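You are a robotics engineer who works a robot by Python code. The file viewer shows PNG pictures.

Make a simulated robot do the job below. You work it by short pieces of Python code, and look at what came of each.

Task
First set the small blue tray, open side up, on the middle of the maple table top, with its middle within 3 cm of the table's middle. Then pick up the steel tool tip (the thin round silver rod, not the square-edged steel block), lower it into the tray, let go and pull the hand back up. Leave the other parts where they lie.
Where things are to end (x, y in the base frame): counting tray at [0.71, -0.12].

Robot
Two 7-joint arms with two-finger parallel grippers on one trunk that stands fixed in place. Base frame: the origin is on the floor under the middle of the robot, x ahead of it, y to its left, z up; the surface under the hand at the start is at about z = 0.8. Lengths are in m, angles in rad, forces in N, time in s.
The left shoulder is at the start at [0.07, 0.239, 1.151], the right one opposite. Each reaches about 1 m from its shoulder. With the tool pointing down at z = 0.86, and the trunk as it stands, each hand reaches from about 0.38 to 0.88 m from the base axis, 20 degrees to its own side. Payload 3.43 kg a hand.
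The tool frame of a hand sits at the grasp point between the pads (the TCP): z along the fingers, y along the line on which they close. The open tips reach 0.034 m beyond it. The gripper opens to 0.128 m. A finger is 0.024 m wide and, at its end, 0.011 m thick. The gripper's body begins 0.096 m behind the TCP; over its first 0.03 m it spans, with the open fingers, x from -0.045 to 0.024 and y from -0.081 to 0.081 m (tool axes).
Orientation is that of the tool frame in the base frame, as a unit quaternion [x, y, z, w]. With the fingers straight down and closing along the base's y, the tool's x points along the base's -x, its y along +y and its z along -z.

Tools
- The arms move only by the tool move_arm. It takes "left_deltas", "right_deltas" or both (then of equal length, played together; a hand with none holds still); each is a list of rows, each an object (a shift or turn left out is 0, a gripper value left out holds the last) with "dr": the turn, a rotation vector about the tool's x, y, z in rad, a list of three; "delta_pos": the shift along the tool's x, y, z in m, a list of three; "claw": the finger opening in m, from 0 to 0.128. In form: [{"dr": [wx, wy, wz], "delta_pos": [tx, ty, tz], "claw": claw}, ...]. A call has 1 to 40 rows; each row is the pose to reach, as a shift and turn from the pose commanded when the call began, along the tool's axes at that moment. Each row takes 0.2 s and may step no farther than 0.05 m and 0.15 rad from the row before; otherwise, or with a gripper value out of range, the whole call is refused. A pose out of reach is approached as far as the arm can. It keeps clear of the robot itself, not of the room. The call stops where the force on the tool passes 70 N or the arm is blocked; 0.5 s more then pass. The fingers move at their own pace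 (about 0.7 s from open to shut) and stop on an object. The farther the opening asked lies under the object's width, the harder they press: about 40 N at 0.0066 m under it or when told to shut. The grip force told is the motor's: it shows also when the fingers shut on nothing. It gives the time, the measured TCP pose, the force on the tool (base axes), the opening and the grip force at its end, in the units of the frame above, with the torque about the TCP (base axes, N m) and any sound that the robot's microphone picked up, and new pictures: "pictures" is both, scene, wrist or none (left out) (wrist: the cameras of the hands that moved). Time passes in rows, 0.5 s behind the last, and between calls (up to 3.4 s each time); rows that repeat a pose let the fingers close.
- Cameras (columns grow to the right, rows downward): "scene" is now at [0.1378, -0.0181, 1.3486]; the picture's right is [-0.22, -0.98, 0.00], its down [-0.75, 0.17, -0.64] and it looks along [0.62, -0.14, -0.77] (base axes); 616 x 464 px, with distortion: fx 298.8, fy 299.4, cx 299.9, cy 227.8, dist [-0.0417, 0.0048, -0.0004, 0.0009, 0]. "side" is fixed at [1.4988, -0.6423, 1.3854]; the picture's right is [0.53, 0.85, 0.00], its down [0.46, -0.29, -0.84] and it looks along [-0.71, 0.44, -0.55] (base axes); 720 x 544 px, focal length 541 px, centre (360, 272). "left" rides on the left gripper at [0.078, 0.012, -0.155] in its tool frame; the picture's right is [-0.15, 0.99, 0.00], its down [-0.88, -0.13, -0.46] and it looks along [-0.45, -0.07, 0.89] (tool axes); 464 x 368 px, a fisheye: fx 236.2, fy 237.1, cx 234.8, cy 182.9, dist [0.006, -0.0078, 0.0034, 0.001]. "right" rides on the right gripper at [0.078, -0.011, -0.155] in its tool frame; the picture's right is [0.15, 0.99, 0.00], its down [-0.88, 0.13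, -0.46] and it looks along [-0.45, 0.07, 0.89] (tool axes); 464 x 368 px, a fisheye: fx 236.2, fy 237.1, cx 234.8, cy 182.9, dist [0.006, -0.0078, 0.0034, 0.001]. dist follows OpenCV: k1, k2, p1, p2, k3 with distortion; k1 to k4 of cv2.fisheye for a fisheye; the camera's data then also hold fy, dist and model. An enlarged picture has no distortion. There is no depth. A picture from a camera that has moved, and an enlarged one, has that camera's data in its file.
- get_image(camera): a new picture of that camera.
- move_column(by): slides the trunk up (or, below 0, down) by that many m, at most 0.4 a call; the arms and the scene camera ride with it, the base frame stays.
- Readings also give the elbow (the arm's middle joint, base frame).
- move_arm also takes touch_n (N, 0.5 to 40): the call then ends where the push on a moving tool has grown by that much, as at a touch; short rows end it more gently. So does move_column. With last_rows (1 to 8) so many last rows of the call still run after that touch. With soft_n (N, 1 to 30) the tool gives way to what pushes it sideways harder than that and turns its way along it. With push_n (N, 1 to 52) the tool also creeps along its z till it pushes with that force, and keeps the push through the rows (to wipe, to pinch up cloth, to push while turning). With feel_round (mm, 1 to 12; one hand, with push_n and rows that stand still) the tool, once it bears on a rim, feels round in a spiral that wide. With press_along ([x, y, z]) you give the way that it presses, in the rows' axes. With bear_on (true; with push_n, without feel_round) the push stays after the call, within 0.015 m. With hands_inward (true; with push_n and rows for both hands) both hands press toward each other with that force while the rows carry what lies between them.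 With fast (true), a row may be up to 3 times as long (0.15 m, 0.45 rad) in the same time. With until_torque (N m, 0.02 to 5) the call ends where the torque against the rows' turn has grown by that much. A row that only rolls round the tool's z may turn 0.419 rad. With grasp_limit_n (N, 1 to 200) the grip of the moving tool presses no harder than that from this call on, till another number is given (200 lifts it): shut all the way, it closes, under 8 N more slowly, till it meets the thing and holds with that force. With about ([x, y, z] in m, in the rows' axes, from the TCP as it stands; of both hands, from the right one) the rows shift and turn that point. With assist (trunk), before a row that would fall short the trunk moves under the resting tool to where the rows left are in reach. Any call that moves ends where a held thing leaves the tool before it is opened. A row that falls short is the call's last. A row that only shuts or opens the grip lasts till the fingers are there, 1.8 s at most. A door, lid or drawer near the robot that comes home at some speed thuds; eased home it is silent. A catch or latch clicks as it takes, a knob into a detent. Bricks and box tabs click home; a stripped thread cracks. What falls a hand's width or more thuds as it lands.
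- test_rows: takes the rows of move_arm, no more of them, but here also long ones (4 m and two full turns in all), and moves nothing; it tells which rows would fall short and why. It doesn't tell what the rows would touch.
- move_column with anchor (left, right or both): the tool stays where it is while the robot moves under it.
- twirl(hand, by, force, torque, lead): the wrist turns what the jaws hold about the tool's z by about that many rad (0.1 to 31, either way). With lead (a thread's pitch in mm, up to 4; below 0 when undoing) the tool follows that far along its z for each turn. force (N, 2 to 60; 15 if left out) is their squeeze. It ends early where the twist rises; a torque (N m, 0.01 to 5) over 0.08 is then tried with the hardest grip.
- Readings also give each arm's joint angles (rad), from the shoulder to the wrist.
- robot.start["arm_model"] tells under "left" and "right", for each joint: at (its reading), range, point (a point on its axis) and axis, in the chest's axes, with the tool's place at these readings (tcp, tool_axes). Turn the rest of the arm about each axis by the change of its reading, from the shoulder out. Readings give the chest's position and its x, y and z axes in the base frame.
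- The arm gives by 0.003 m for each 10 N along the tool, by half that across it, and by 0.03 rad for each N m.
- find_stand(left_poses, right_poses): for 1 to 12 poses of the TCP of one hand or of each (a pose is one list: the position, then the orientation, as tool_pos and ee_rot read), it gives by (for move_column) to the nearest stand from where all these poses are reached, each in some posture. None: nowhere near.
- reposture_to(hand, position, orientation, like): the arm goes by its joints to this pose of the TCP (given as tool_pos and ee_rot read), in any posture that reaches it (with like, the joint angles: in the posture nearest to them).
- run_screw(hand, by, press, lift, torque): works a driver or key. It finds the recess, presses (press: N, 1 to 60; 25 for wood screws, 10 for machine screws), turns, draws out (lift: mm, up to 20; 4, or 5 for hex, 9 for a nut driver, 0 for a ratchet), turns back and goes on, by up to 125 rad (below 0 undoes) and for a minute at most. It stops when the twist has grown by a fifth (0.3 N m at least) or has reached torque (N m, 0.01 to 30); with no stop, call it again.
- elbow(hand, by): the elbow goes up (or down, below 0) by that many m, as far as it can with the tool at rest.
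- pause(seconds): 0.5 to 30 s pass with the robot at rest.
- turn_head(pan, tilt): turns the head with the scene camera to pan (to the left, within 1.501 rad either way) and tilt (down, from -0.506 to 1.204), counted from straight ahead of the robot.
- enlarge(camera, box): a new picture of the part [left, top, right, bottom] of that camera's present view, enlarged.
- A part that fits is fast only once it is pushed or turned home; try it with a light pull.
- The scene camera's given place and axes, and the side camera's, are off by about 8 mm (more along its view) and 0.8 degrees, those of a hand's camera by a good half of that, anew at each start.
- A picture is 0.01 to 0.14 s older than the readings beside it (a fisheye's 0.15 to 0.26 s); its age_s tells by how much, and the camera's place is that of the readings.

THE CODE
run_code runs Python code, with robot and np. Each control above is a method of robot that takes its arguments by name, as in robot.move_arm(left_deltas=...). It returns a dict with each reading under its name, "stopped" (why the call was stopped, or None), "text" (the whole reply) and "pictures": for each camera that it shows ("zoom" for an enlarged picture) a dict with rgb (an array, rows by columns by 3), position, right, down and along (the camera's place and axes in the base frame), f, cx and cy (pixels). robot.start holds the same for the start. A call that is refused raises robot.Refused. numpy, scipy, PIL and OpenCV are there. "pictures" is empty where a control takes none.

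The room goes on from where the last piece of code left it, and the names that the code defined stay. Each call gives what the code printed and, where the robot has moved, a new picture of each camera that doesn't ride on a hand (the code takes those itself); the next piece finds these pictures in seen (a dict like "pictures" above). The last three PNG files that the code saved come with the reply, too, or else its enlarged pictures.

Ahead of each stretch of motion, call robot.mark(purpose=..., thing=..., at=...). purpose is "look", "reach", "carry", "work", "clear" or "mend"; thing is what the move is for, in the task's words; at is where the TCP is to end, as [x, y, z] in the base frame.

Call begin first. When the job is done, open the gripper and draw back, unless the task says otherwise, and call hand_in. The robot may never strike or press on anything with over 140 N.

Request:
begin()

```text
The code runs in /workdir/runs/start0.
t: 0.0
left_tool_pos: [0.6339, 0.3464, 1.0659]
left_ee_rot: [0.0, 1.0, 0.0, 0.0]
left_force: [0.7, -0.9, 0.2]
left_moment: [0.0, 0.0, -0.03]
left_grip_width: 0.128
left_gripper_force: 0.1
left_joint angles: [1.555, 0.817, -1.115, 1.578, 1.56, -2.012, 0.756]
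left_elbow: [0.3848, 0.5338, 1.1631]
right_tool_pos: [0.6678, -0.2751, 1.0893]
right_ee_rot: [0.0, 1.0, 0.0, -0.001]
right_force: [-0.9, -0.5, 0.1]
right_moment: [-0.01, 0.02, -0.02]
right_grip_width: 0.1278
right_gripper_force: 0.0
right_joint angles: [1.628, 0.646, -1.164, 1.449, 1.56, -2.012, 0.81]
right_elbow: [0.4306, -0.4718, 1.1835]
trunk travel left (down, up): [-0.632, 0.308]
chest position: [0.0049, 0.0009, 1.151]
chest axes: [[1.0, -0.0002, -0.0046], [0.0002, 1.0, -0.0003], [0.0046, 0.0003, 1.0]]
head pan, tilt: [-0.223, 0.876]
at 0 s; pictures: scene, side
```

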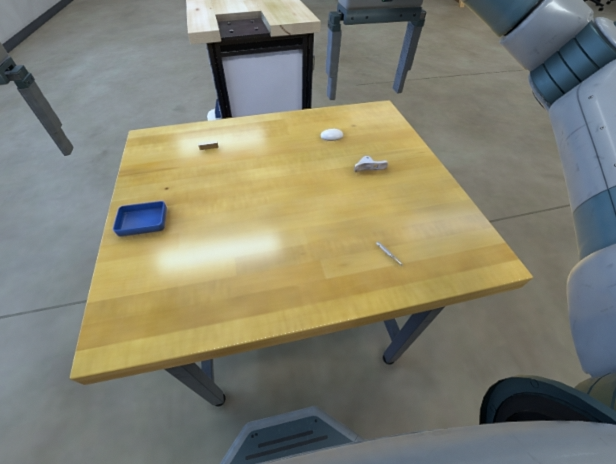

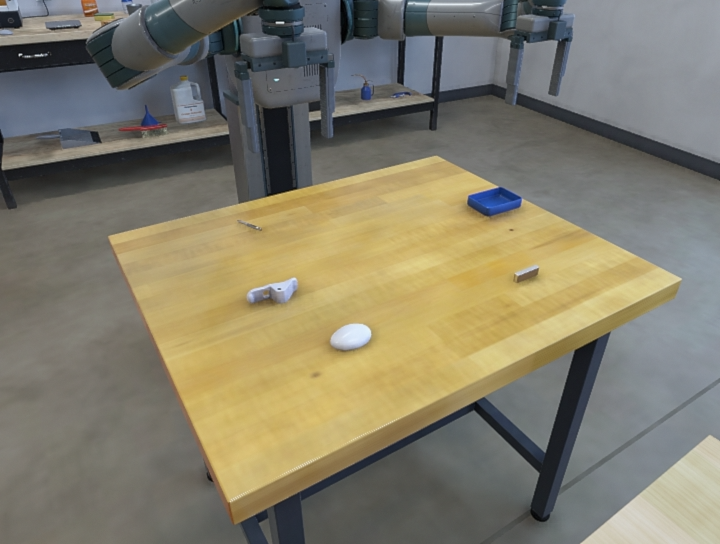

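```python
import cv2
from PIL import Image
print(robot.start.keys())
for k,v in robot.start['pictures'].items():
    print(k,{a:(b if a!='rgb' else b.shape) for a,b in v.items()})
z1=robot.enlarge(camera='scene',box=[100,180,190,255])['pictures']['zoom']
z2=robot.enlarge(camera='scene',box=[355,225,425,280])['pictures']['zoom']
z3=robot.enlarge(camera='side',box=[450,170,540,235])['pictures']['zoom']
print({a:(b if a!='rgb' else b.shape) for a,b in z1.items()})
for i,z in enumerate([z1,z2,z3]): Image.fromarray(z['rgb']).save(f'z{i+1}.png')
```

```text
dict_keys(['stopped', 'text', 't', 'left_tool_pos', 'left_ee_rot', 'left_force', 'left_moment', 'left_grip_width', 'left_gripper_force', 'left_joint angles', 'left_elbow', 'right_tool_pos', 'right_ee_rot', 'right_force', 'right_moment', 'right_grip_width', 'right_gripper_force', 'right_joint angles', 'right_elbow', 'trunk travel left (down, up)', 'chest position', 'chest axes', 'head pan, tilt', 'pictures', 'arm_model'])
scene {'position': array([ 0.1378, -0.0181,  1.3486]), 'right': array([-0.2209, -0.9753,  0.0013]), 'down': array([-0.7517,  0.1694, -0.6373]), 'along': array([ 0.6214, -0.1418, -0.7706]), 'f': 298.8, 'cx': 299.9, 'cy': 227.8, 'fy': 299.4, 'dist': array([-0.0417,  0.0048, -0.0004,  0.0009,  0.    ]), 'model': 'radial', 'age_s': 0.029, 'rgb': (464, 616, 3)}
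right {'position': array([ 0.59  , -0.2862,  1.2468]), 'right': array([-1.458e-01,  9.893e-01, -6.000e-04]), 'down': array([0.8804, 0.13  , 0.456 ]), 'along': array([ 0.4512,  0.066 , -0.89  ]), 'f': 236.2, 'cx': 234.8, 'cy': 182.9, 'fy': 237.1, 'dist': array([ 0.006 , -0.0078,  0.0034,  0.001 ]), 'model': 'fisheye', 'age_s': 0.198, 'rgb': (368, 464, 3)}
left {'position': array([0.5569, 0.3579, 1.2199]), 'right': array([1.455e-01, 9.893e-01, 6.000e-04]), 'down': array([ 0.8812, -0.1299,  0.4546]), 'along': array([ 0.4498, -0.0656, -0.8908]), 'f': 236.2, 'cx': 234.8, 'cy': 182.9, 'fy': 237.1, 'dist': array([ 0.006 , -0.0078,  0.0034,  0.001 ]), 'model': 'fisheye', 'age_s': 0.182, 'rgb': (368, 464, 3)}
side {'position': array([ 1.4988, -0.6423,  1.3854]), 'right': array([0.527 , 0.8499, 0.    ]), 'down': array([ 0.4647, -0.2881, -0.8373]), 'along': array([-0.7116,  0.4412, -0.5468]), 'f': 540.9, 'cx': 360.0, 'cy': 272.0, 'age_s': 0.065, 'rgb': (544, 720, 3)}
{'position': array([ 0.1378, -0.0181,  1.3486]), 'right': array([-0.2209, -0.9753,  0.0013]), 'down': array([-0.7517,  0.1694, -0.6373]), 'along': array([ 0.6214, -0.1418, -0.7706]), 'f': 1806.2, 'cx': 1259.3, 'cy': 294.1, 'age_s': 0.029, 'rgb': (462, 616, 3)}
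at 0 s; pictures: z1.png, z2.png, z3.png
```

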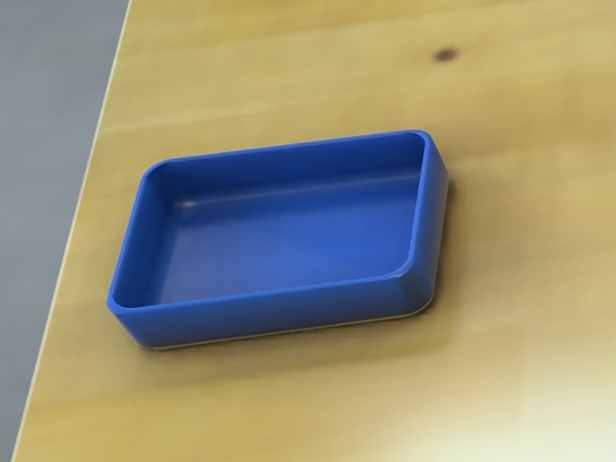

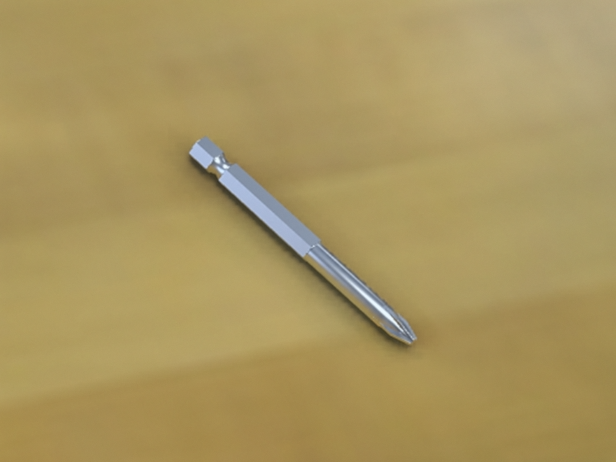

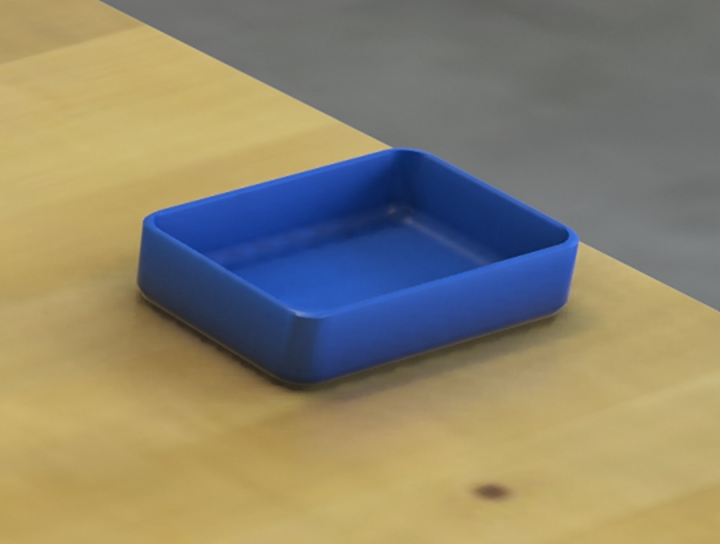

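```python
P=robot.start['pictures']
def ray(c,u,v):
    fy=c.get('fy',c['f'])
    K=np.array([[c['f'],0,c['cx']],[0,fy,c['cy']],[0,0,1.]])
    p=np.array([[[u,v]]],float)
    if c.get('model')=='fisheye': x,y=cv2.fisheye.undistortPoints(p,K,np.array(c['dist'],float))[0,0]
    elif c.get('dist') is not None: x,y=cv2.undistortPoints(p,K,np.array(c['dist'],float))[0,0]
    else: x,y=(u-c['cx'])/c['f'],(v-c['cy'])/fy
    d=np.array(c['right'])*x+np.array(c['down'])*y+np.array(c['along'])
    return np.array(c['position'],float),d/np.linalg.norm(d)
def onz(c,u,v,z):
    o,d=ray(c,u,v); return o+d*(z-o[2])/d[2]
def tri(*rs):
    A=np.zeros((3,3));b=np.zeros(3)
    for o,d in rs:
        M=np.eye(3)-np.outer(d,d);A+=M;b+=M@o
    p=np.linalg.solve(A,b)
    return p,[round(float(np.linalg.norm(np.cross(p-o,d))),4) for o,d in rs]
def proj(c,p):
    q=np.array(p,float)-c['position']; q=np.array([q@c['right'],q@c['down'],q@c['along']])
    fy=c.get('fy',c['f']);K=np.array([[c['f'],0,c['cx']],[0,fy,c['cy']],[0,0,1.]])
    if c.get('model')=='fisheye': return cv2.fisheye.projectPoints(q.reshape(1,1,3),np.zeros(3),np.zeros(3),K,np.array(c['dist'],float))[0].ravel()
    return cv2.projectPoints(q.reshape(1,1,3),np.zeros(3),np.zeros(3),K,np.array(c.get('dist',np.zeros(5)),float))[0].ravel()
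np.set_printoptions(precision=4,suppress=True)
sc,sd=P['scene'],P['side']
for n,a,b in [('NL',(70,377),(437,156)),('NR',(533,277),(108,236)),('FL',(129,130),(682,279)),('FR',(390,100),(229,501)),('knot',(166,188),(511,230)),('egg',(331,134),(351,336)),('bit',(389,253),(250,225))]:
    print(n,tri(ray(sc,*a),ray(sd,*b)),onz(sc,*a,0.8),onz(sd,*b,0.8))
Image.fromarray(P['left']['rgb']).resize((928,736)).save('l.png')
Image.fromarray(P['right']['rgb']).resize((928,736)).save('r.png')
z4=robot.enlarge(camera='side',box=[210,195,290,255])['pictures']['zoom']
Image.fromarray(z4['rgb']).save('z4.png')
```

```text
NL (array([0.3395, 0.3394, 0.8068]), [0.0008, 0.0008]) [0.3416 0.343  0.8   ] [0.3252 0.3524 0.8   ]
NR (array([ 0.3342, -0.5672,  0.8075]), [0.0011, 0.0011]) [ 0.3368 -0.5763  0.8   ] [ 0.321  -0.5655  0.8   ]
FL (array([1.0943, 0.3349, 0.8111]), [0.0029, 0.0029]) [1.1189 0.3454 0.8   ] [1.0874 0.3481 0.8   ]
FR (array([ 1.0893, -0.5712,  0.8119]), [0.0012, 0.0012]) [ 1.1104 -0.5848  0.8   ] [ 1.0815 -0.5687  0.8   ]
knot (array([0.781 , 0.1974, 0.8104]), [0.002, 0.002]) [0.7957 0.2036 0.8   ] [0.7691 0.2093 0.8   ]
egg (array([ 0.9144, -0.2957,  0.8178]), [0.0013, 0.0013]) [ 0.9412 -0.3039  0.8   ] [ 0.8957 -0.2861  0.8   ]
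bit (array([ 0.4585, -0.289 ,  0.8122]), [0.002, 0.002]) [ 0.4652 -0.2972  0.8   ] [ 0.4378 -0.28    0.8   ]
at 0 s; pictures: l.png, r.png, z4.png
```

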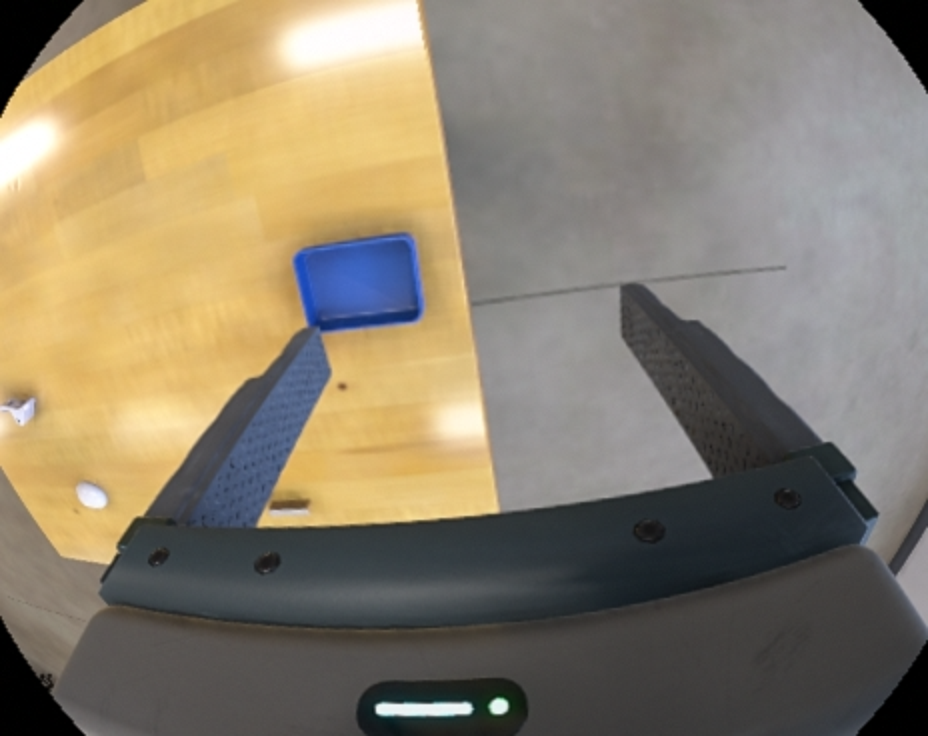

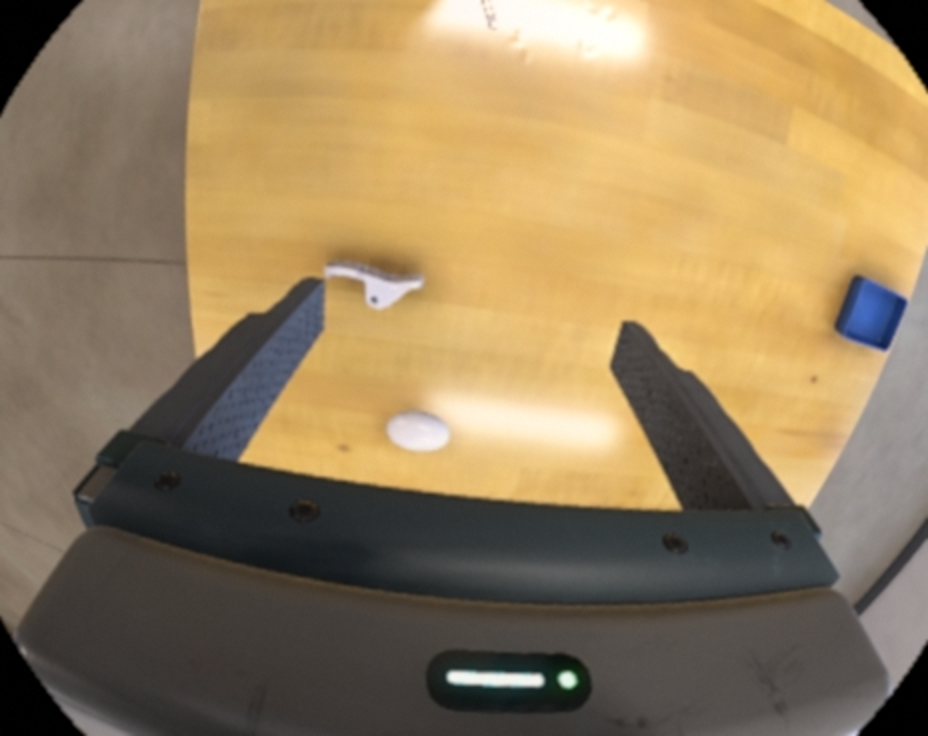

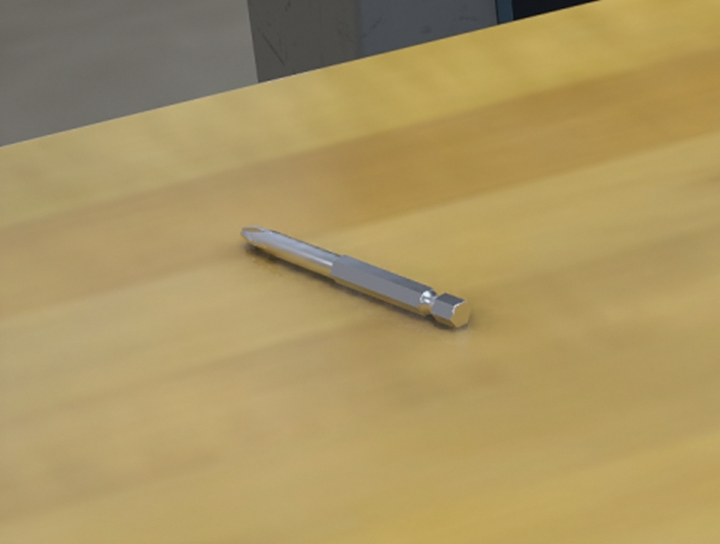

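```python
z5=robot.enlarge(camera='left',box=[130,100,240,205])['pictures']['zoom']
z6=robot.enlarge(camera='side',box=[490,245,570,305])['pictures']['zoom']
z7=robot.enlarge(camera='right',box=[400,125,464,200])['pictures']['zoom']
for n,z in [('z5',z5),('z6',z6),('z7',z7)]:
    Image.fromarray(z['rgb']).save(n+'.png'); print({a:(b if a!='rgb' else b.shape) for a,b in z.items()})
print(robot.start['arm_model'])
```

```text
{'position': array([0.5569, 0.3579, 1.2199]), 'right': array([0.1455, 0.9893, 0.0006]), 'down': array([ 0.8812, -0.1299,  0.4546]), 'along': array([ 0.4498, -0.0656, -0.8908]), 'f': 891.8, 'cx': 443.3, 'cy': 361.8, 'age_s': 0.182, 'rgb': (464, 464, 3)}
{'position': array([ 1.4988, -0.6423,  1.3854]), 'right': array([0.527 , 0.8499, 0.    ]), 'down': array([ 0.4647, -0.2881, -0.8373]), 'along': array([-0.7116,  0.4412, -0.5468]), 'f': 4868.0, 'cx': -1170.0, 'cy': 245.0, 'age_s': 0.065, 'rgb': (544, 720, 3)}
{'position': array([ 0.59  , -0.2862,  1.2468]), 'right': array([-0.1458,  0.9893, -0.0006]), 'down': array([0.8804, 0.13  , 0.456 ]), 'along': array([ 0.4512,  0.066 , -0.89  ]), 'f': 700.4, 'cx': -589.5, 'cy': 326.4, 'age_s': 0.198, 'rgb': (464, 464, 3)}
{'left': {'at': [1.55579, 0.81681, -1.11614, 1.5776, 1.5598, -2.01236, 0.75625], 'range': [[-1.15192, 2.96706], [-0.40143, 2.56563], [-2.56563, 2.56563], [0.03491, 2.51327], [-2.86234, 2.86234], [-2.00713, 2.00713], [-3.00197, 3.00197]], 'point': [[0.0647, 0.163, 0.0007], [0.0647, 0.2391, 0.0007], [0.1527, 0.3328, -0.0002], [0.3795, 0.5313, 0.0119], [0.4725, 0.4882, 0.0583], [0.6223, 0.3462, 0.1572], [0.6228, 0.3463, 0.1022]], 'axis': [[0.0, -1.0, -0.0003], [0.0104, -0.0003, 0.9999], [-0.6846, -0.7289, 0.0069], [0.3108, -0.3004, -0.9018], [-0.6547, 0.6201, -0.4322], [-0.6856, -0.728, -0.0059], [-0.008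, -0.0006, 1.0]], 'slides': [False, False, False, False, False, False, False], 'tcp': [0.6242, 0.3464, -0.0788], 'tool_axes': [[-1.0, -0.0009, -0.008], [-0.0009, 1.0, 0.0006], [0.008, 0.0006, -1.0]]}, 'right': {'at': [1.62874, 0.64595, -1.16361, 1.44915, 1.56085, -2.01271, 0.80931], 'range': [[-1.15192, 2.96706], [-0.40143, 2.56563], [-2.56563, 2.56563], [0.03491, 2.51327], [-2.86234, 2.86234], [-2.00713, 2.00713], [-3.00197, 3.00197]], 'point': [[0.0647, -0.1636, 0.0006], [0.0647, -0.2398, 0.0006], [0.1671, -0.3171, 0.007], [0.4233, -0.4737, 0.0359], [0.5138, -0.4256, 0.0825], [0.6557, -0.2758, 0.1815], [0.6561, -0.2758, 0.1265]], 'axis': [[0.0, -1.0, -0.0003], [0.0625, 0.0003, -0.998], [0.7969, -0.602, 0.0497], [-0.2953, -0.3164, 0.9015], [0.6198, 0.6546, 0.4328], [0.7241, -0.6897, 0.0061], [0.0083, -0.0002, -1.0]], 'slides': [False, False, False, False, False, False, False], 'tcp': [0.6576, -0.2759, -0.0545], 'tool_axes': [[-1.0, -0.0004, -0.0083], [-0.0004, 1.0, -0.0002], [0.0083, -0.0002, -1.0]]}}
at 0 s; pictures: z5.png, z6.png, z7.png
```

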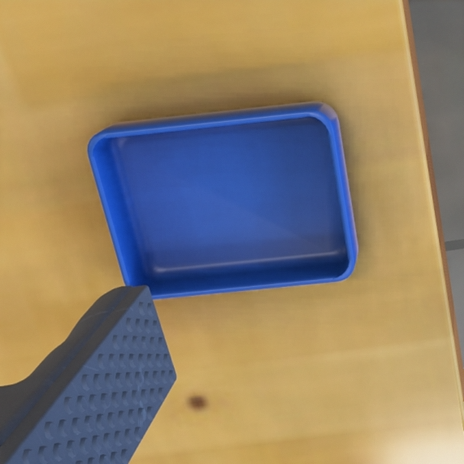

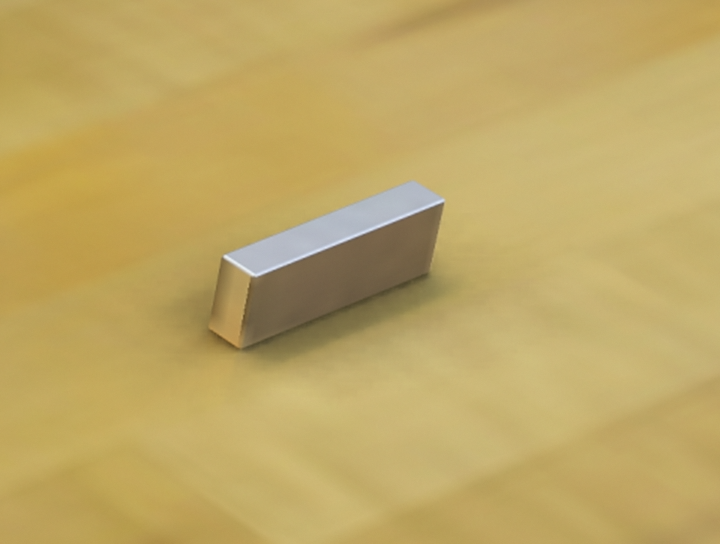

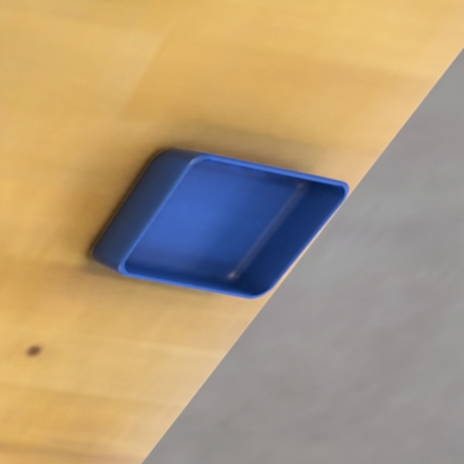

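```python
obs={'knot':[(445,55),(491,492),(197,402),(34,351)],
'NL':[(104,313),(403,144),(333,108),(353,183)],
'NR':[(411,275),(137,216),(86,133),(195,152)],
'FR':[(430,127),(306,322),(128,300),(115,274)],
'FL':[(147,163),(586,236),(357,279),(259,299)]}
cams=[z1,z3,z5,z7]
T={}
for n,o in obs.items():
    rs=[ray(c,*p) for c,p in zip(cams,o)]
    T[n]=tri(*rs)[0]
    print(n,tri(*rs),tri(*rs[:2]),tri(*rs[2:]))
c=np.mean([T[k] for k in ['NL','NR','FR','FL']],0);print(c)
for a,b in [('NL','NR'),('FL','FR'),('FL','NL'),('FR','NR')]:
    d=T[a]-T[b];print(a,b,np.linalg.norm(d),np.degrees(np.arctan2(d[1],d[0])))
for n,a,b in [('tip',(414,341),(243,232)),('back',(198,146),(461,314)),('step',(312,251),(336,266))]:
    print(n,tri(ray(z2,*a),ray(z4,*b)))
z8=robot.enlarge(camera='right',box=[215,0,275,50])['pictures']['zoom']
Image.fromarray(z8['rgb']).save('z8.png')
```

```text
knot (array([0.7736, 0.1966, 0.8077]), [0.0067, 0.0057, 0.0042, 0.0065]) (array([0.781 , 0.1974, 0.8095]), [0.0008, 0.0008]) (array([0.7691, 0.1941, 0.8059]), [0.0014, 0.0014])
NL (array([0.6285, 0.3004, 0.8318]), [0.0077, 0.0047, 0.0027, 0.0083]) (array([0.6357, 0.3005, 0.8342]), [0.0011, 0.0011]) (array([0.6243, 0.2996, 0.8267]), [0.0024, 0.0024])
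NR (array([0.6244, 0.1935, 0.8318]), [0.0066, 0.0066, 0.0038, 0.0077]) (array([0.6323, 0.1944, 0.8335]), [0.0006, 0.0006]) (array([0.62  , 0.1909, 0.8274]), [0.0013, 0.0013])
FR (array([0.7025, 0.1897, 0.8325]), [0.0063, 0.006, 0.0047, 0.0059]) (array([0.71  , 0.191 , 0.8334]), [0.0009, 0.0009]) (array([0.6981, 0.1867, 0.8312]), [0.0008, 0.0008])
FL (array([0.7067, 0.2971, 0.832 ]), [0.0064, 0.0053, 0.0028, 0.0077]) (array([0.7131, 0.2981, 0.8344]), [0.0004, 0.0004]) (array([0.703 , 0.2952, 0.8283]), [0.0023, 0.0023])
[0.6655 0.2451 0.832 ]
NL NR 0.10696640250421738 87.82483571244151
FL FR 0.10753025003244968 87.7940843108632
FL NL 0.07827763261176685 -2.3662718024471032
FR NR 0.07822747852374783 -2.778467538890293
tip (array([ 0.4217, -0.3052,  0.8115]), [0.0015, 0.0015])
back (array([ 0.4914, -0.2755,  0.8116]), [0.0014, 0.0014])
step (array([ 0.4526, -0.2918,  0.8119]), [0.0008, 0.0008])
at 0 s; pictures: z8.png
```

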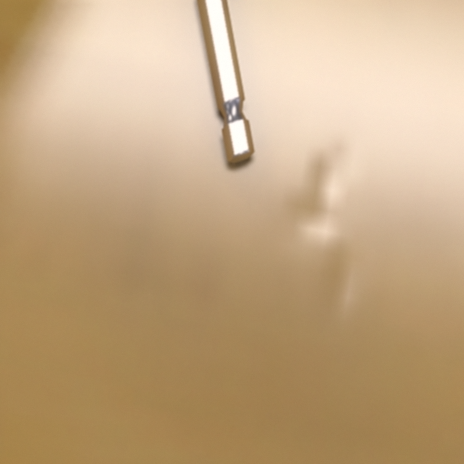

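```python
from scipy.spatial.transform import Rotation as Rot
R0=Rot.from_quat([0,1,0,0])
def Ryaw(deg): return Rot.from_euler('z',deg,degrees=True)*R0
cmd={h:[np.array(robot.start[h+'_tool_pos']),Rot.from_quat(robot.start[h+'_ee_rot']),0.128] for h in ('left','right')}
def row(h,p,R,claw=None):
    p0,Rr,_=cmd[h]
    r={'delta_pos':[float(x) for x in Rr.inv().apply(np.array(p)-p0)],'dr':[float(x) for x in (Rr.inv()*R).as_rotvec()]}
    if claw is not None: r['claw']=float(np.clip(claw,0,0.128))
    return r
def ss(t): t=np.clip(t,0,1); return t*t*(3-2*t)
def bez(pts,t):
    pts=[np.array(p,float) for p in pts]
    while len(pts)>1: pts=[a*(1-t)+b*t for a,b in zip(pts,pts[1:])]
    return pts[0]
def path(h,ctrl,R1,n,claw=None,rot=(0,1)):
    p0,Rr,c0=cmd[h]
    ts=np.linspace(0,1,400); C=np.array([bez([p0]+list(ctrl),t) for t in ts])
    L=np.r_[0,np.cumsum(np.linalg.norm(np.diff(C,axis=0),axis=1))]
    rv=(Rr.inv()*R1).as_rotvec(); rows=[]
    for i in range(1,n+1):
        s=ss(i/n); p=np.array([np.interp(s*L[-1],L,C[:,k]) for k in range(3)])
        a=ss((i/n-rot[0])/(rot[1]-rot[0]))
        rows.append(row(h,p,Rr*Rot.from_rotvec(rv*a),None if claw is None else c0+(claw-c0)*s))
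    return rows
def steps(rows):
    d=np.array([[0,0,0]]+[r['delta_pos'] for r in rows]);w=np.array([[0,0,0]]+[r['dr'] for r in rows])
    return np.linalg.norm(np.diff(d,axis=0),axis=1).max(),np.linalg.norm(np.diff(w,axis=0),axis=1).max()
RL=Ryaw(-92.4)
print(robot.test_rows(left_deltas=[row('left',p,RL) for p in [(0.663,0.244,0.90),(0.663,0.244,0.843),(0.67,0.2,0.9),(0.71,-0.1,0.9),(0.71,-0.12,0.843),(0.71,-0.12,0.91),(0.65,0.2,0.98)]])['text'])
print(robot.test_rows(right_deltas=[row('right',p,Ryaw(y)) for p,y in [((0.457,-0.29,0.89),23),((0.457,-0.29,0.838),23),((0.48,-0.28,0.92),30),((0.71,-0.12,0.92),87.6),((0.71,-0.12,0.843),87.6),((0.71,-0.12,1.0),87.6)]])['text'])
rows=path('left',[(0.655,0.27,1.02),(0.663,0.244,0.97),(0.663,0.244,0.90)],RL,17);print(steps(rows))
```

```text
every row is in reach
every row is in reach
(np.float64(0.018362187414607184), np.float64(0.1421315430671517))
at 0 s; pictures: scene, side
```

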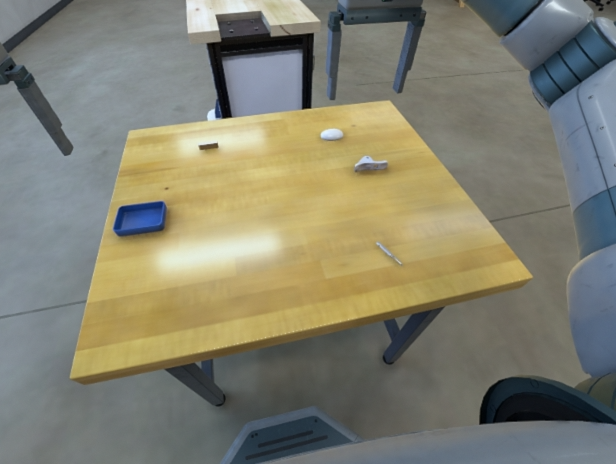

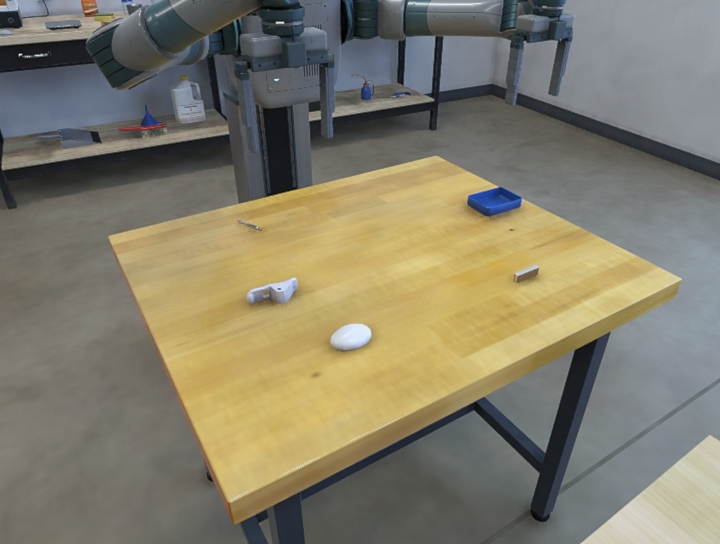

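```python
def go(h,rows,**kw):
    r=robot.move_arm(**{h+'_deltas':rows},**kw)
    p0,Rr,c0=cmd[h]
    cl=[x['claw'] for x in rows if 'claw' in x]
    if r['stopped'] is None:
        cmd[h]=[p0+Rr.apply(rows[-1].get('delta_pos',[0,0,0])),Rr*Rot.from_rotvec(rows[-1].get('dr',[0,0,0])),cl[-1] if cl else c0]
    else:
        cmd[h]=[np.array(r[h+'_tool_pos']),Rot.from_quat(r[h+'_ee_rot']),cl[-1] if cl else c0]
    print(r['text']); print('cmd',cmd[h][0],cmd[h][1].as_quat())
    return r
robot.mark(purpose='reach',thing='small blue tray',at=[0.663,0.244,0.845])
r=go('left',rows,pictures='wrist')
w1=robot.get_image(camera='left')['pictures']['left']
Image.fromarray(w1['rgb']).resize((928,736)).save('l.png')
z9=robot.enlarge(camera='left',box=[130,50,340,260])['pictures']['zoom']
Image.fromarray(z9['rgb']).resize((928,928)).save('z9.png')
```

```text
t: 4.6
left_tool_pos: [0.6621, 0.244, 0.9003]
left_ee_rot: [0.721, 0.693, -0.002, -0.003]
left_force: [-0.3, -0.4, 0.2]
left_moment: [-0.02, 0.0, -0.01]
left_grip_width: 0.128
left_gripper_force: 0.1
left_joint angles: [1.491, 0.684, -1.473, 1.58, 1.506, -1.62, -0.719]
left_elbow: [0.422, 0.4865, 1.1256]
right_tool_pos: [0.6682, -0.2754, 1.0892]
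right_ee_rot: [0.0, 1.0, 0.0, -0.001]
right_force: [-0.3, 0.0, -0.8]
right_moment: [0.01, 0.02, 0.04]
right_grip_width: 0.1278
right_gripper_force: 0.0
right_joint angles: [1.628, 0.646, -1.164, 1.447, 1.56, -2.014, 0.808]
right_elbow: [0.4306, -0.4718, 1.1835]
left joints allow a turn about the tool's z of: [2.269, -3.665]
trunk travel left (down, up): [-0.632, 0.308]
chest position: [0.0051, 0.0006, 1.1513]
chest axes: [[1.0, 0.0, -0.0048], [0.0, 1.0, 0.0], [0.0048, 0.0, 1.0]]
head pan, tilt: [-0.223, 0.876]
cmd [0.663 0.244 0.9  ] [0.7218 0.6921 0.     0.    ]
at 5 s; pictures: scene, side, l.png, z9.png
```

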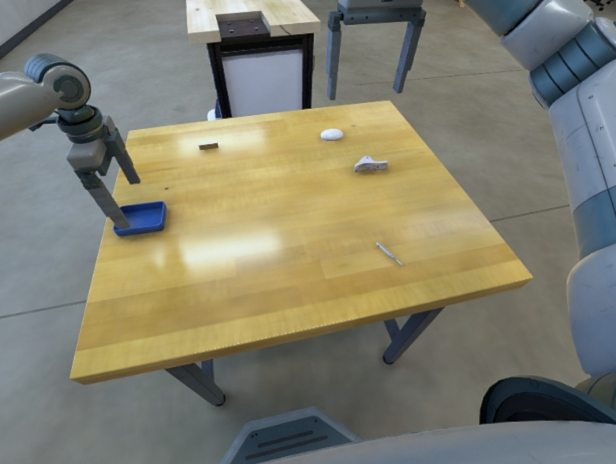

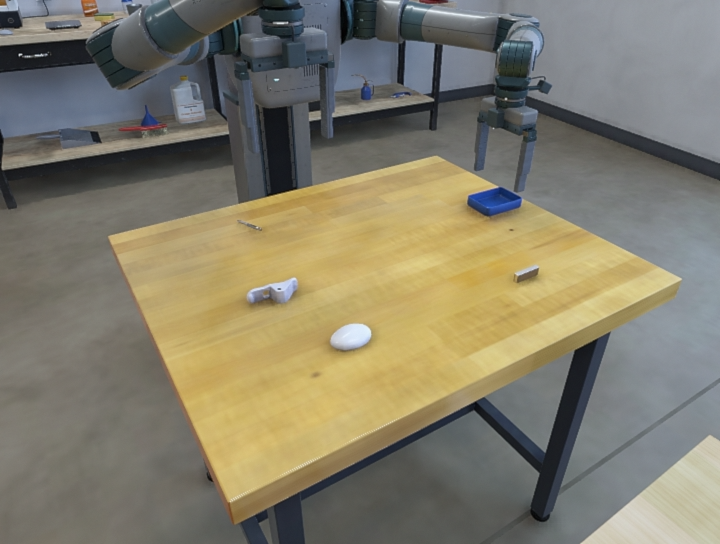

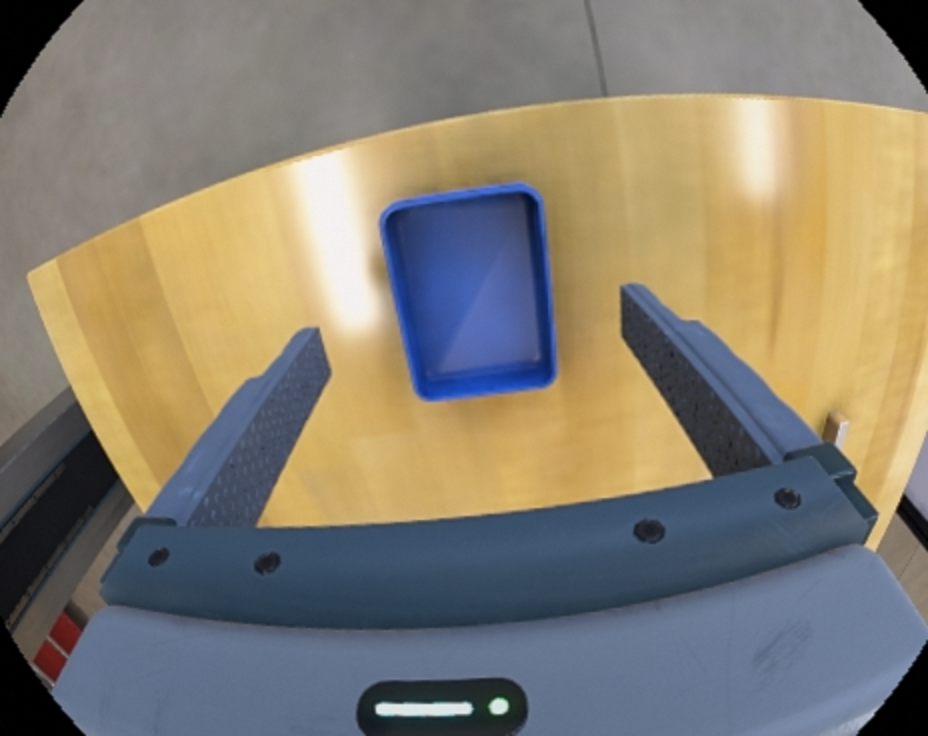

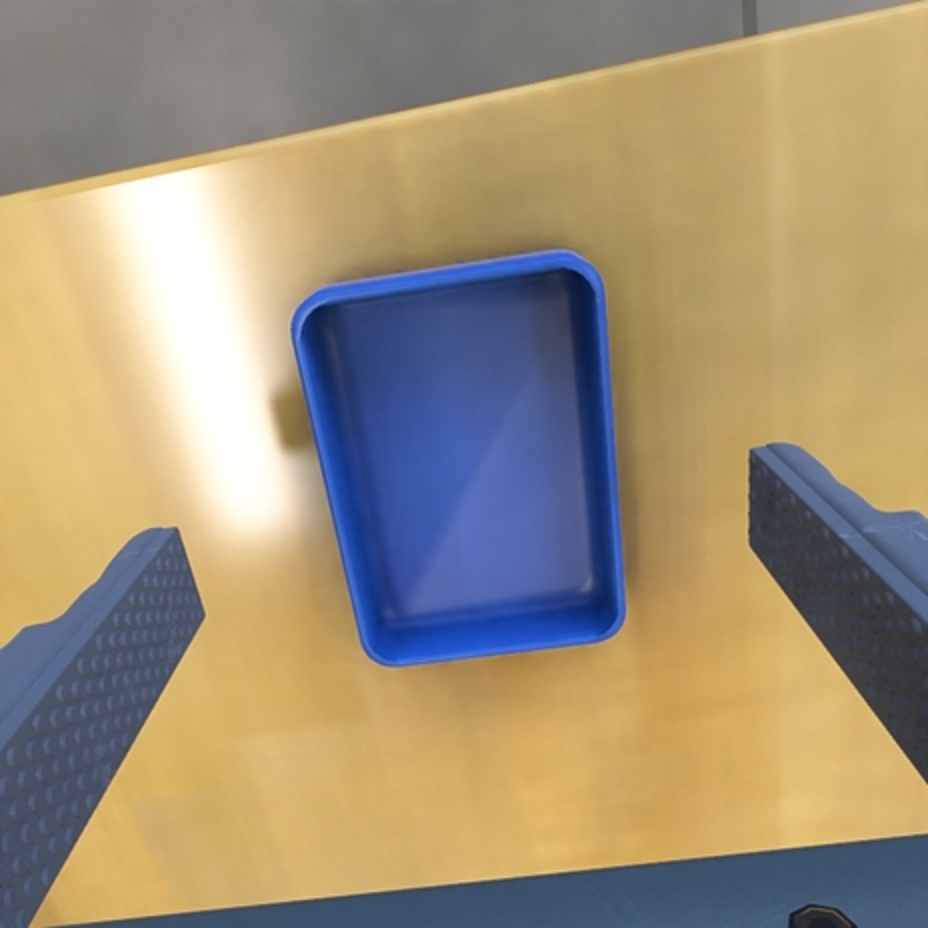

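```python
o9={'NL':(286,300),'FL':(605,256),'FR':(627,638),'NR':(366,671)}
for n,p in o9.items():
    rr=ray(z9,p[0]/2,p[1]/2)
    print(n,tri(rr,ray(z5,*obs[n][2])),tri(rr,*[ray(c,*q) for c,q in zip(cams,obs[n])])[0],onz(z9,p[0]/2,p[1]/2,0.83))
pT=np.array(r['left_tool_pos']);RT=Rot.from_quat(r['left_ee_rot'])
for sx in (1,-1):
    for sy in (1,-1):
        q=pT+RT.apply([0.012*sx,0.064*sy,0.034]); print(sx,sy,proj(z9,q)*2,proj(seen['side'],q),proj(seen['scene'],q))
za=robot.enlarge(camera='side',box=[445,140,555,225])['pictures']['zoom']
zb=robot.enlarge(camera='scene',box=[90,165,190,240])['pictures']['zoom']
for n,z in [('za',za),('zb',zb)]:
    im=z['rgb'].copy()
    for sx in (1,-1):
        for sy in (1,-1):
            u=proj(z,pT+RT.apply([0.012*sx,0.064*sy,0.034])); cv2.circle(im,(int(u[0]),int(u[1])),2,(255,0,0),-1);print(n,sx,sy,u)
    Image.fromarray(im).save(n+'.png')
```

```text
NL (array([0.6264, 0.2995, 0.8282]), [0.0005, 0.0005]) [0.6281 0.3    0.8321] [0.6267 0.2992 0.83  ]
FL (array([0.7069, 0.2944, 0.8243]), [0.0002, 0.0002]) [0.7064 0.2965 0.8323] [0.7061 0.2949 0.83  ]
FR (array([0.7016, 0.1836, 0.8243]), [0.0, 0.0]) [0.702  0.1894 0.8328] [0.701 0.187 0.83 ]
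NR (array([0.6211, 0.1915, 0.8311]), [0.001, 0.001]) [0.6238 0.193  0.8325] [0.6211 0.1898 0.83  ]
1 1 [736.1843 446.6331] [515.8982 191.8745] [133.3885 190.4682]
1 -1 [188.1017 522.8536] [479.139 172.267] [122.9121 231.5969]
-1 1 [736.2682 543.2279] [507.8977 194.1054] [143.7017 189.1624]
-1 -1 [215.8356 611.9726] [471.4271 174.1924] [134.5581 230.0093]
za 1 1 [461.731  332.0054]
za 1 -1 [226.4764 206.5197]
za -1 1 [410.5286 346.283 ]
za -1 -1 [177.121  218.8421]
zb 1 1 [271.0171 160.2295]
zb 1 -1 [206.9464 406.0795]
zb -1 1 [334.3035 152.7594]
zb -1 -1 [278.763  396.5194]
at 5 s; pictures: za.png, zb.png
```

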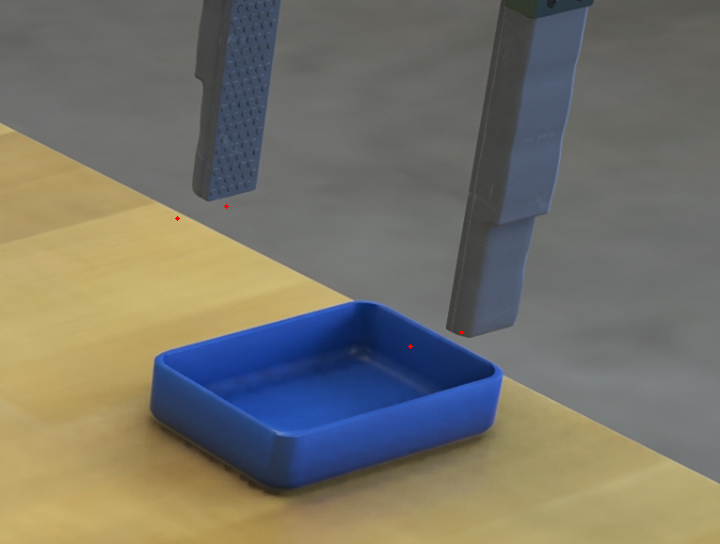

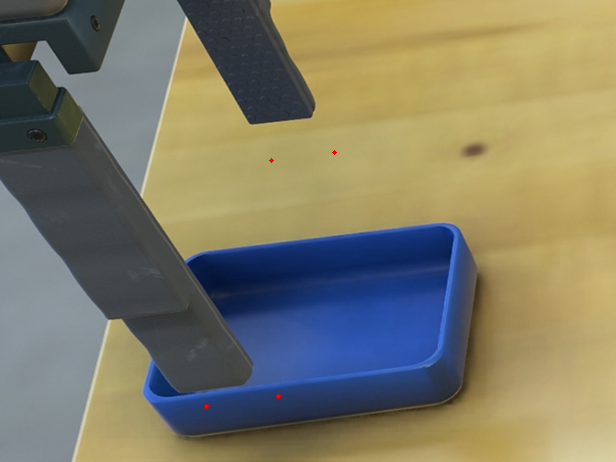

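```python
q=pT+RT.apply([-0.012,0.064,0.034])
t=tri(ray(za,447,328),ray(zb,312,117)); print(q,t,t[0]-q)
print(tri(ray(za,283,438),ray(zb,458,221)))
```

```text
[0.7253 0.2295 0.8658] (array([0.736 , 0.2347, 0.876 ]), [0.0004, 0.0004]) [0.0107 0.0052 0.0102]
(array([0.7092, 0.191 , 0.8339]), [0.0011, 0.0011])
at 5 s; pictures: none, as the robot has not moved
```

```python
g=np.array([0.663,0.241,0.840])
robot.mark(purpose='reach',thing='small blue tray',at=g.tolist())
rows=path('left',[g],RL,6,claw=0.104)+[row('left',g,RL,0.0)]
r=go('left',rows,grasp_limit_n=15,pictures='wrist')
w=robot.get_image(camera='left')['pictures']['left']
Image.fromarray(w['rgb']).resize((928,736)).save('l.png')
Image.fromarray(robot.enlarge(camera='side',box=[445,150,555,235])['pictures']['zoom']['rgb']).save('za.png')
```

```text
t: 11.6
left_tool_pos: [0.6607, 0.2394, 0.8563]
left_ee_rot: [0.723, 0.691, -0.016, -0.013]
left_force: [-3.2, 0.0, 30.6]
left_moment: [0.13, 1.5, 0.03]
left_grip_width: 0.0743
left_gripper_force: 12.2
left_joint angles: [1.435, 0.66, -1.506, 1.527, 1.496, -1.571, -0.75]
left_elbow: [0.4265, 0.4769, 1.1046]
right_tool_pos: [0.6662, -0.2761, 1.09]
right_ee_rot: [0.0, 1.0, 0.0, 0.0]
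right_force: [0.9, 0.0, 0.3]
right_moment: [-0.02, -0.01, -0.01]
right_grip_width: 0.1278
right_gripper_force: 0.0
right_joint angles: [1.628, 0.642, -1.166, 1.438, 1.559, -2.012, 0.803]
right_elbow: [0.4292, -0.4709, 1.186]
left joints allow a turn about the tool's z of: [2.269, -3.665]
trunk travel left (down, up): [-0.632, 0.308]
chest position: [0.0028, -0.0002, 1.1495]
chest axes: [[1.0, 0.0, -0.0016], [0.0, 1.0, 0.0011], [0.0016, -0.0011, 1.0]]
head pan, tilt: [-0.223, 0.876]
cmd [0.663 0.241 0.84 ] [0.7218 0.6921 0.     0.    ]
at 12 s; pictures: scene, side, l.png, za.png
```

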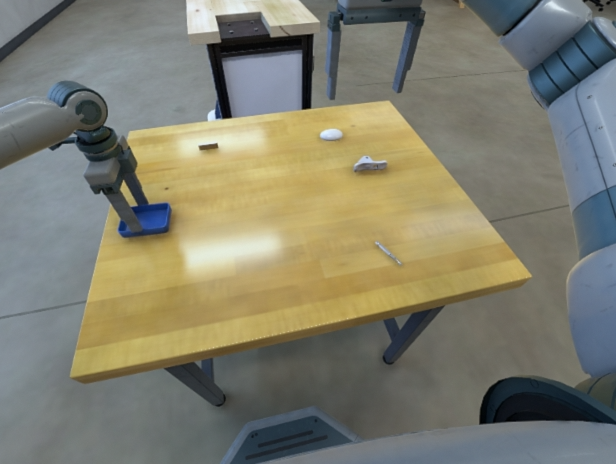

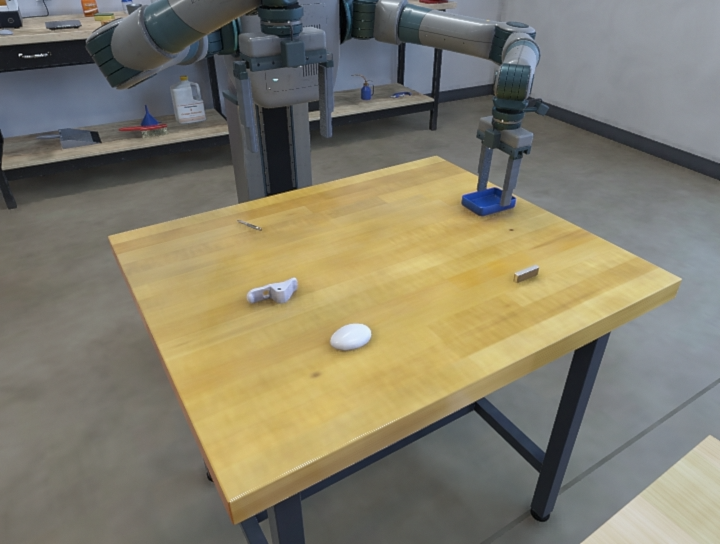

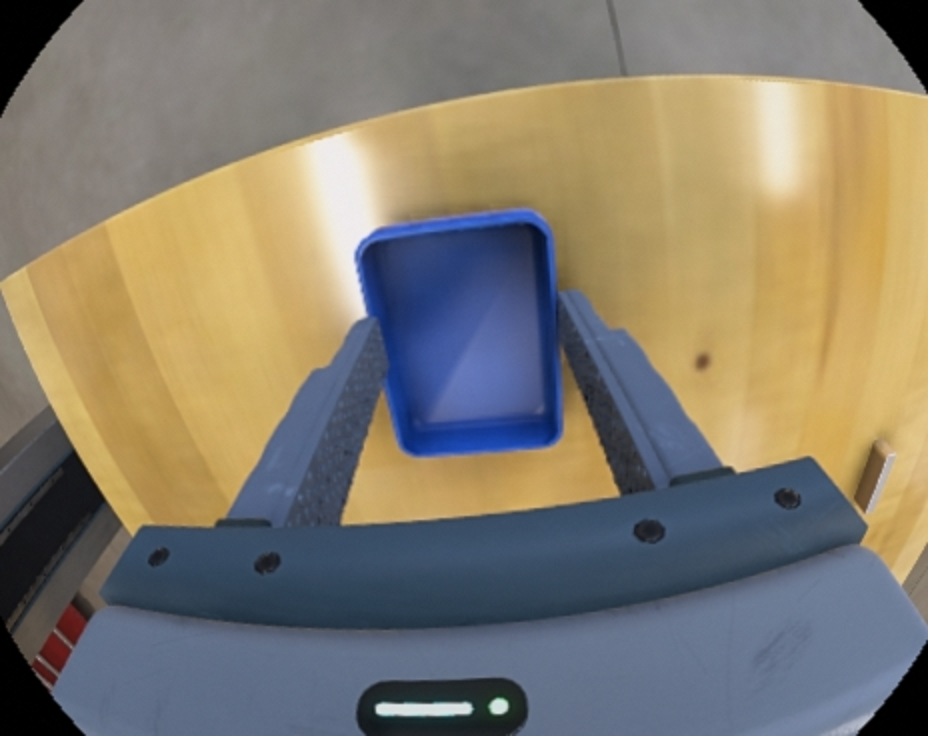

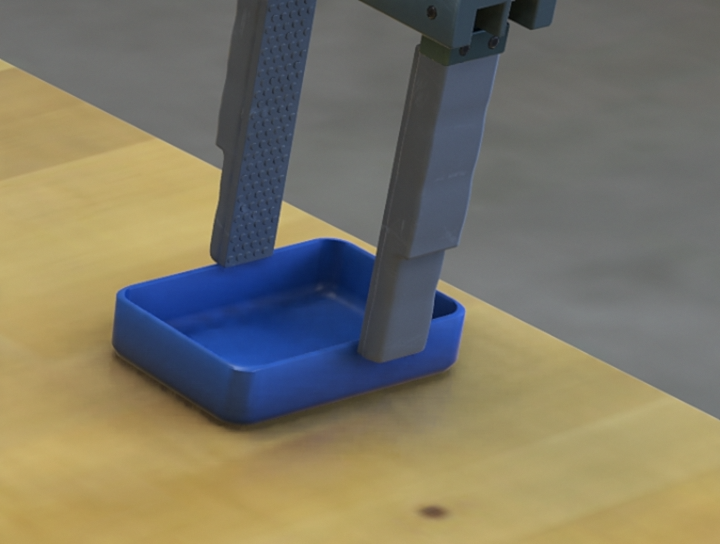

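```python
zc=robot.enlarge(camera='side',box=[445,150,555,235])['pictures']['zoom']
old={'NR':(148,357),'NL':(363,298),'FL':(509,371),'FR':(283,440)}
new={'NR':(111,289),'NL':(328,236),'FL':(472,309),'FR':(241,374)}
def rect(c,d,z):
    Q={k:onz(c,*v,z) for k,v in d.items()}
    m=np.mean(list(Q.values()),0)
    a=(Q['NL']-Q['NR']+Q['FL']-Q['FR'])/2;b=(Q['FL']-Q['NL']+Q['FR']-Q['NR'])/2
    print(m,np.linalg.norm(a),np.linalg.norm(b),np.degrees(np.arctan2(a[1],a[0]))-90,np.degrees(np.arctan2(b[1],b[0])))
    return m
m0=rect(za,old,0.8335);m1=rect(zc,new,0.8335);print(m1-m0)
zd=robot.enlarge(camera='left',box=[130,60,340,270])['pictures']['zoom']
Image.fromarray(zd['rgb']).resize((928,928)).save('zd.png')
Image.fromarray(robot.enlarge(camera='scene',box=[100,180,190,250])['pictures']['zoom']['rgb']).save('zb.png')
```

```text
[0.6728 0.2453 0.8335] 0.10796748783271039 0.07697658440162464 -1.2943420725934232 -2.0857980102359193
[0.6651 0.2337 0.8335] 0.1058097103400304 0.07733982184192263 -3.2941806140846523 -2.928126411403388
[-0.0077 -0.0116  0.    ]
at 14 s; pictures: zd.png, zb.png
```

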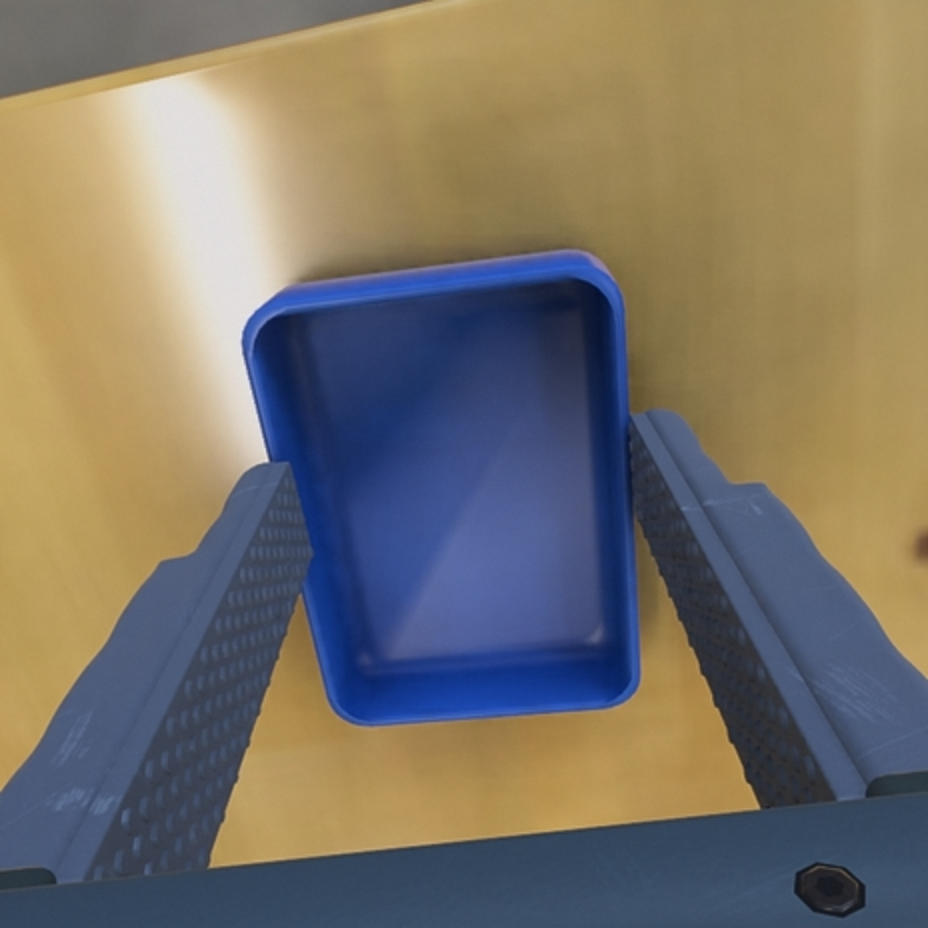

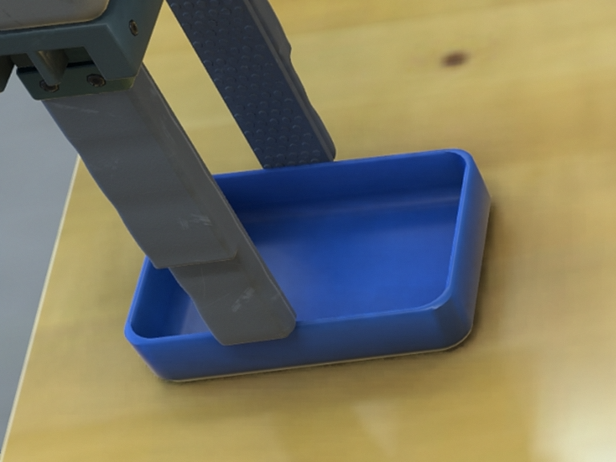

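```python
g=np.array([0.655,0.2295,0.840])
robot.mark(purpose='mend',thing='small blue tray',at=[0.655,0.2295,0.869])
RL2=Ryaw(-93)
rows=[row('left',(0.663,0.241,0.849),RL,0.078),row('left',(0.663,0.241,0.860),RL,0.078),row('left',(0.663,0.241,0.867),RL,0.078),
      row('left',(0.663,0.240,0.869),RL,0.092),row('left',(0.661,0.237,0.869),RL,0.11),row('left',(0.657,0.232,0.869),RL2,0.12),row('left',(0.655,0.2295,0.869),RL2,0.12)]
r=go('left',rows)
zd=robot.enlarge(camera='left',box=[130,60,340,270])['pictures']['zoom']
Image.fromarray(zd['rgb']).resize((928,928)).save('zd.png')
zc=robot.enlarge(camera='side',box=[445,150,555,235])['pictures']['zoom'];Image.fromarray(zc['rgb']).save('zc.png')
```

```text
t: 16.5
left_tool_pos: [0.6544, 0.2292, 0.8704]
left_ee_rot: [0.724, 0.69, -0.001, 0.001]
left_force: [0.7, 0.6, 0.6]
left_moment: [0.0, 0.08, -0.01]
left_grip_width: 0.12
left_gripper_force: 0.1
left_joint angles: [1.449, 0.675, -1.491, 1.614, 1.471, -1.574, -0.684]
left_elbow: [0.4235, 0.4827, 1.1096]
right_tool_pos: [0.6674, -0.2754, 1.0907]
right_ee_rot: [0.0, 1.0, 0.0, -0.001]
right_force: [0.5, -0.9, 0.3]
right_moment: [-0.01, 0.03, 0.0]
right_grip_width: 0.1278
right_gripper_force: 0.1
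right_joint angles: [1.63, 0.644, -1.164, 1.445, 1.56, -2.016, 0.808]
right_elbow: [0.4273, -0.4758, 1.1864]
left joints allow a turn about the tool's z of: [2.269, -3.665]
trunk travel left (down, up): [-0.632, 0.308]
chest position: [0.0056, 0.0003, 1.1496]
chest axes: [[1.0, 0.0, -0.0048], [0.0, 1.0, 0.0001], [0.0048, -0.0001, 1.0]]
head pan, tilt: [-0.223, 0.876]
cmd [0.655  0.2295 0.869 ] [0.7254 0.6884 0.     0.    ]
at 16 s; pictures: scene, side, zd.png, zc.png
```

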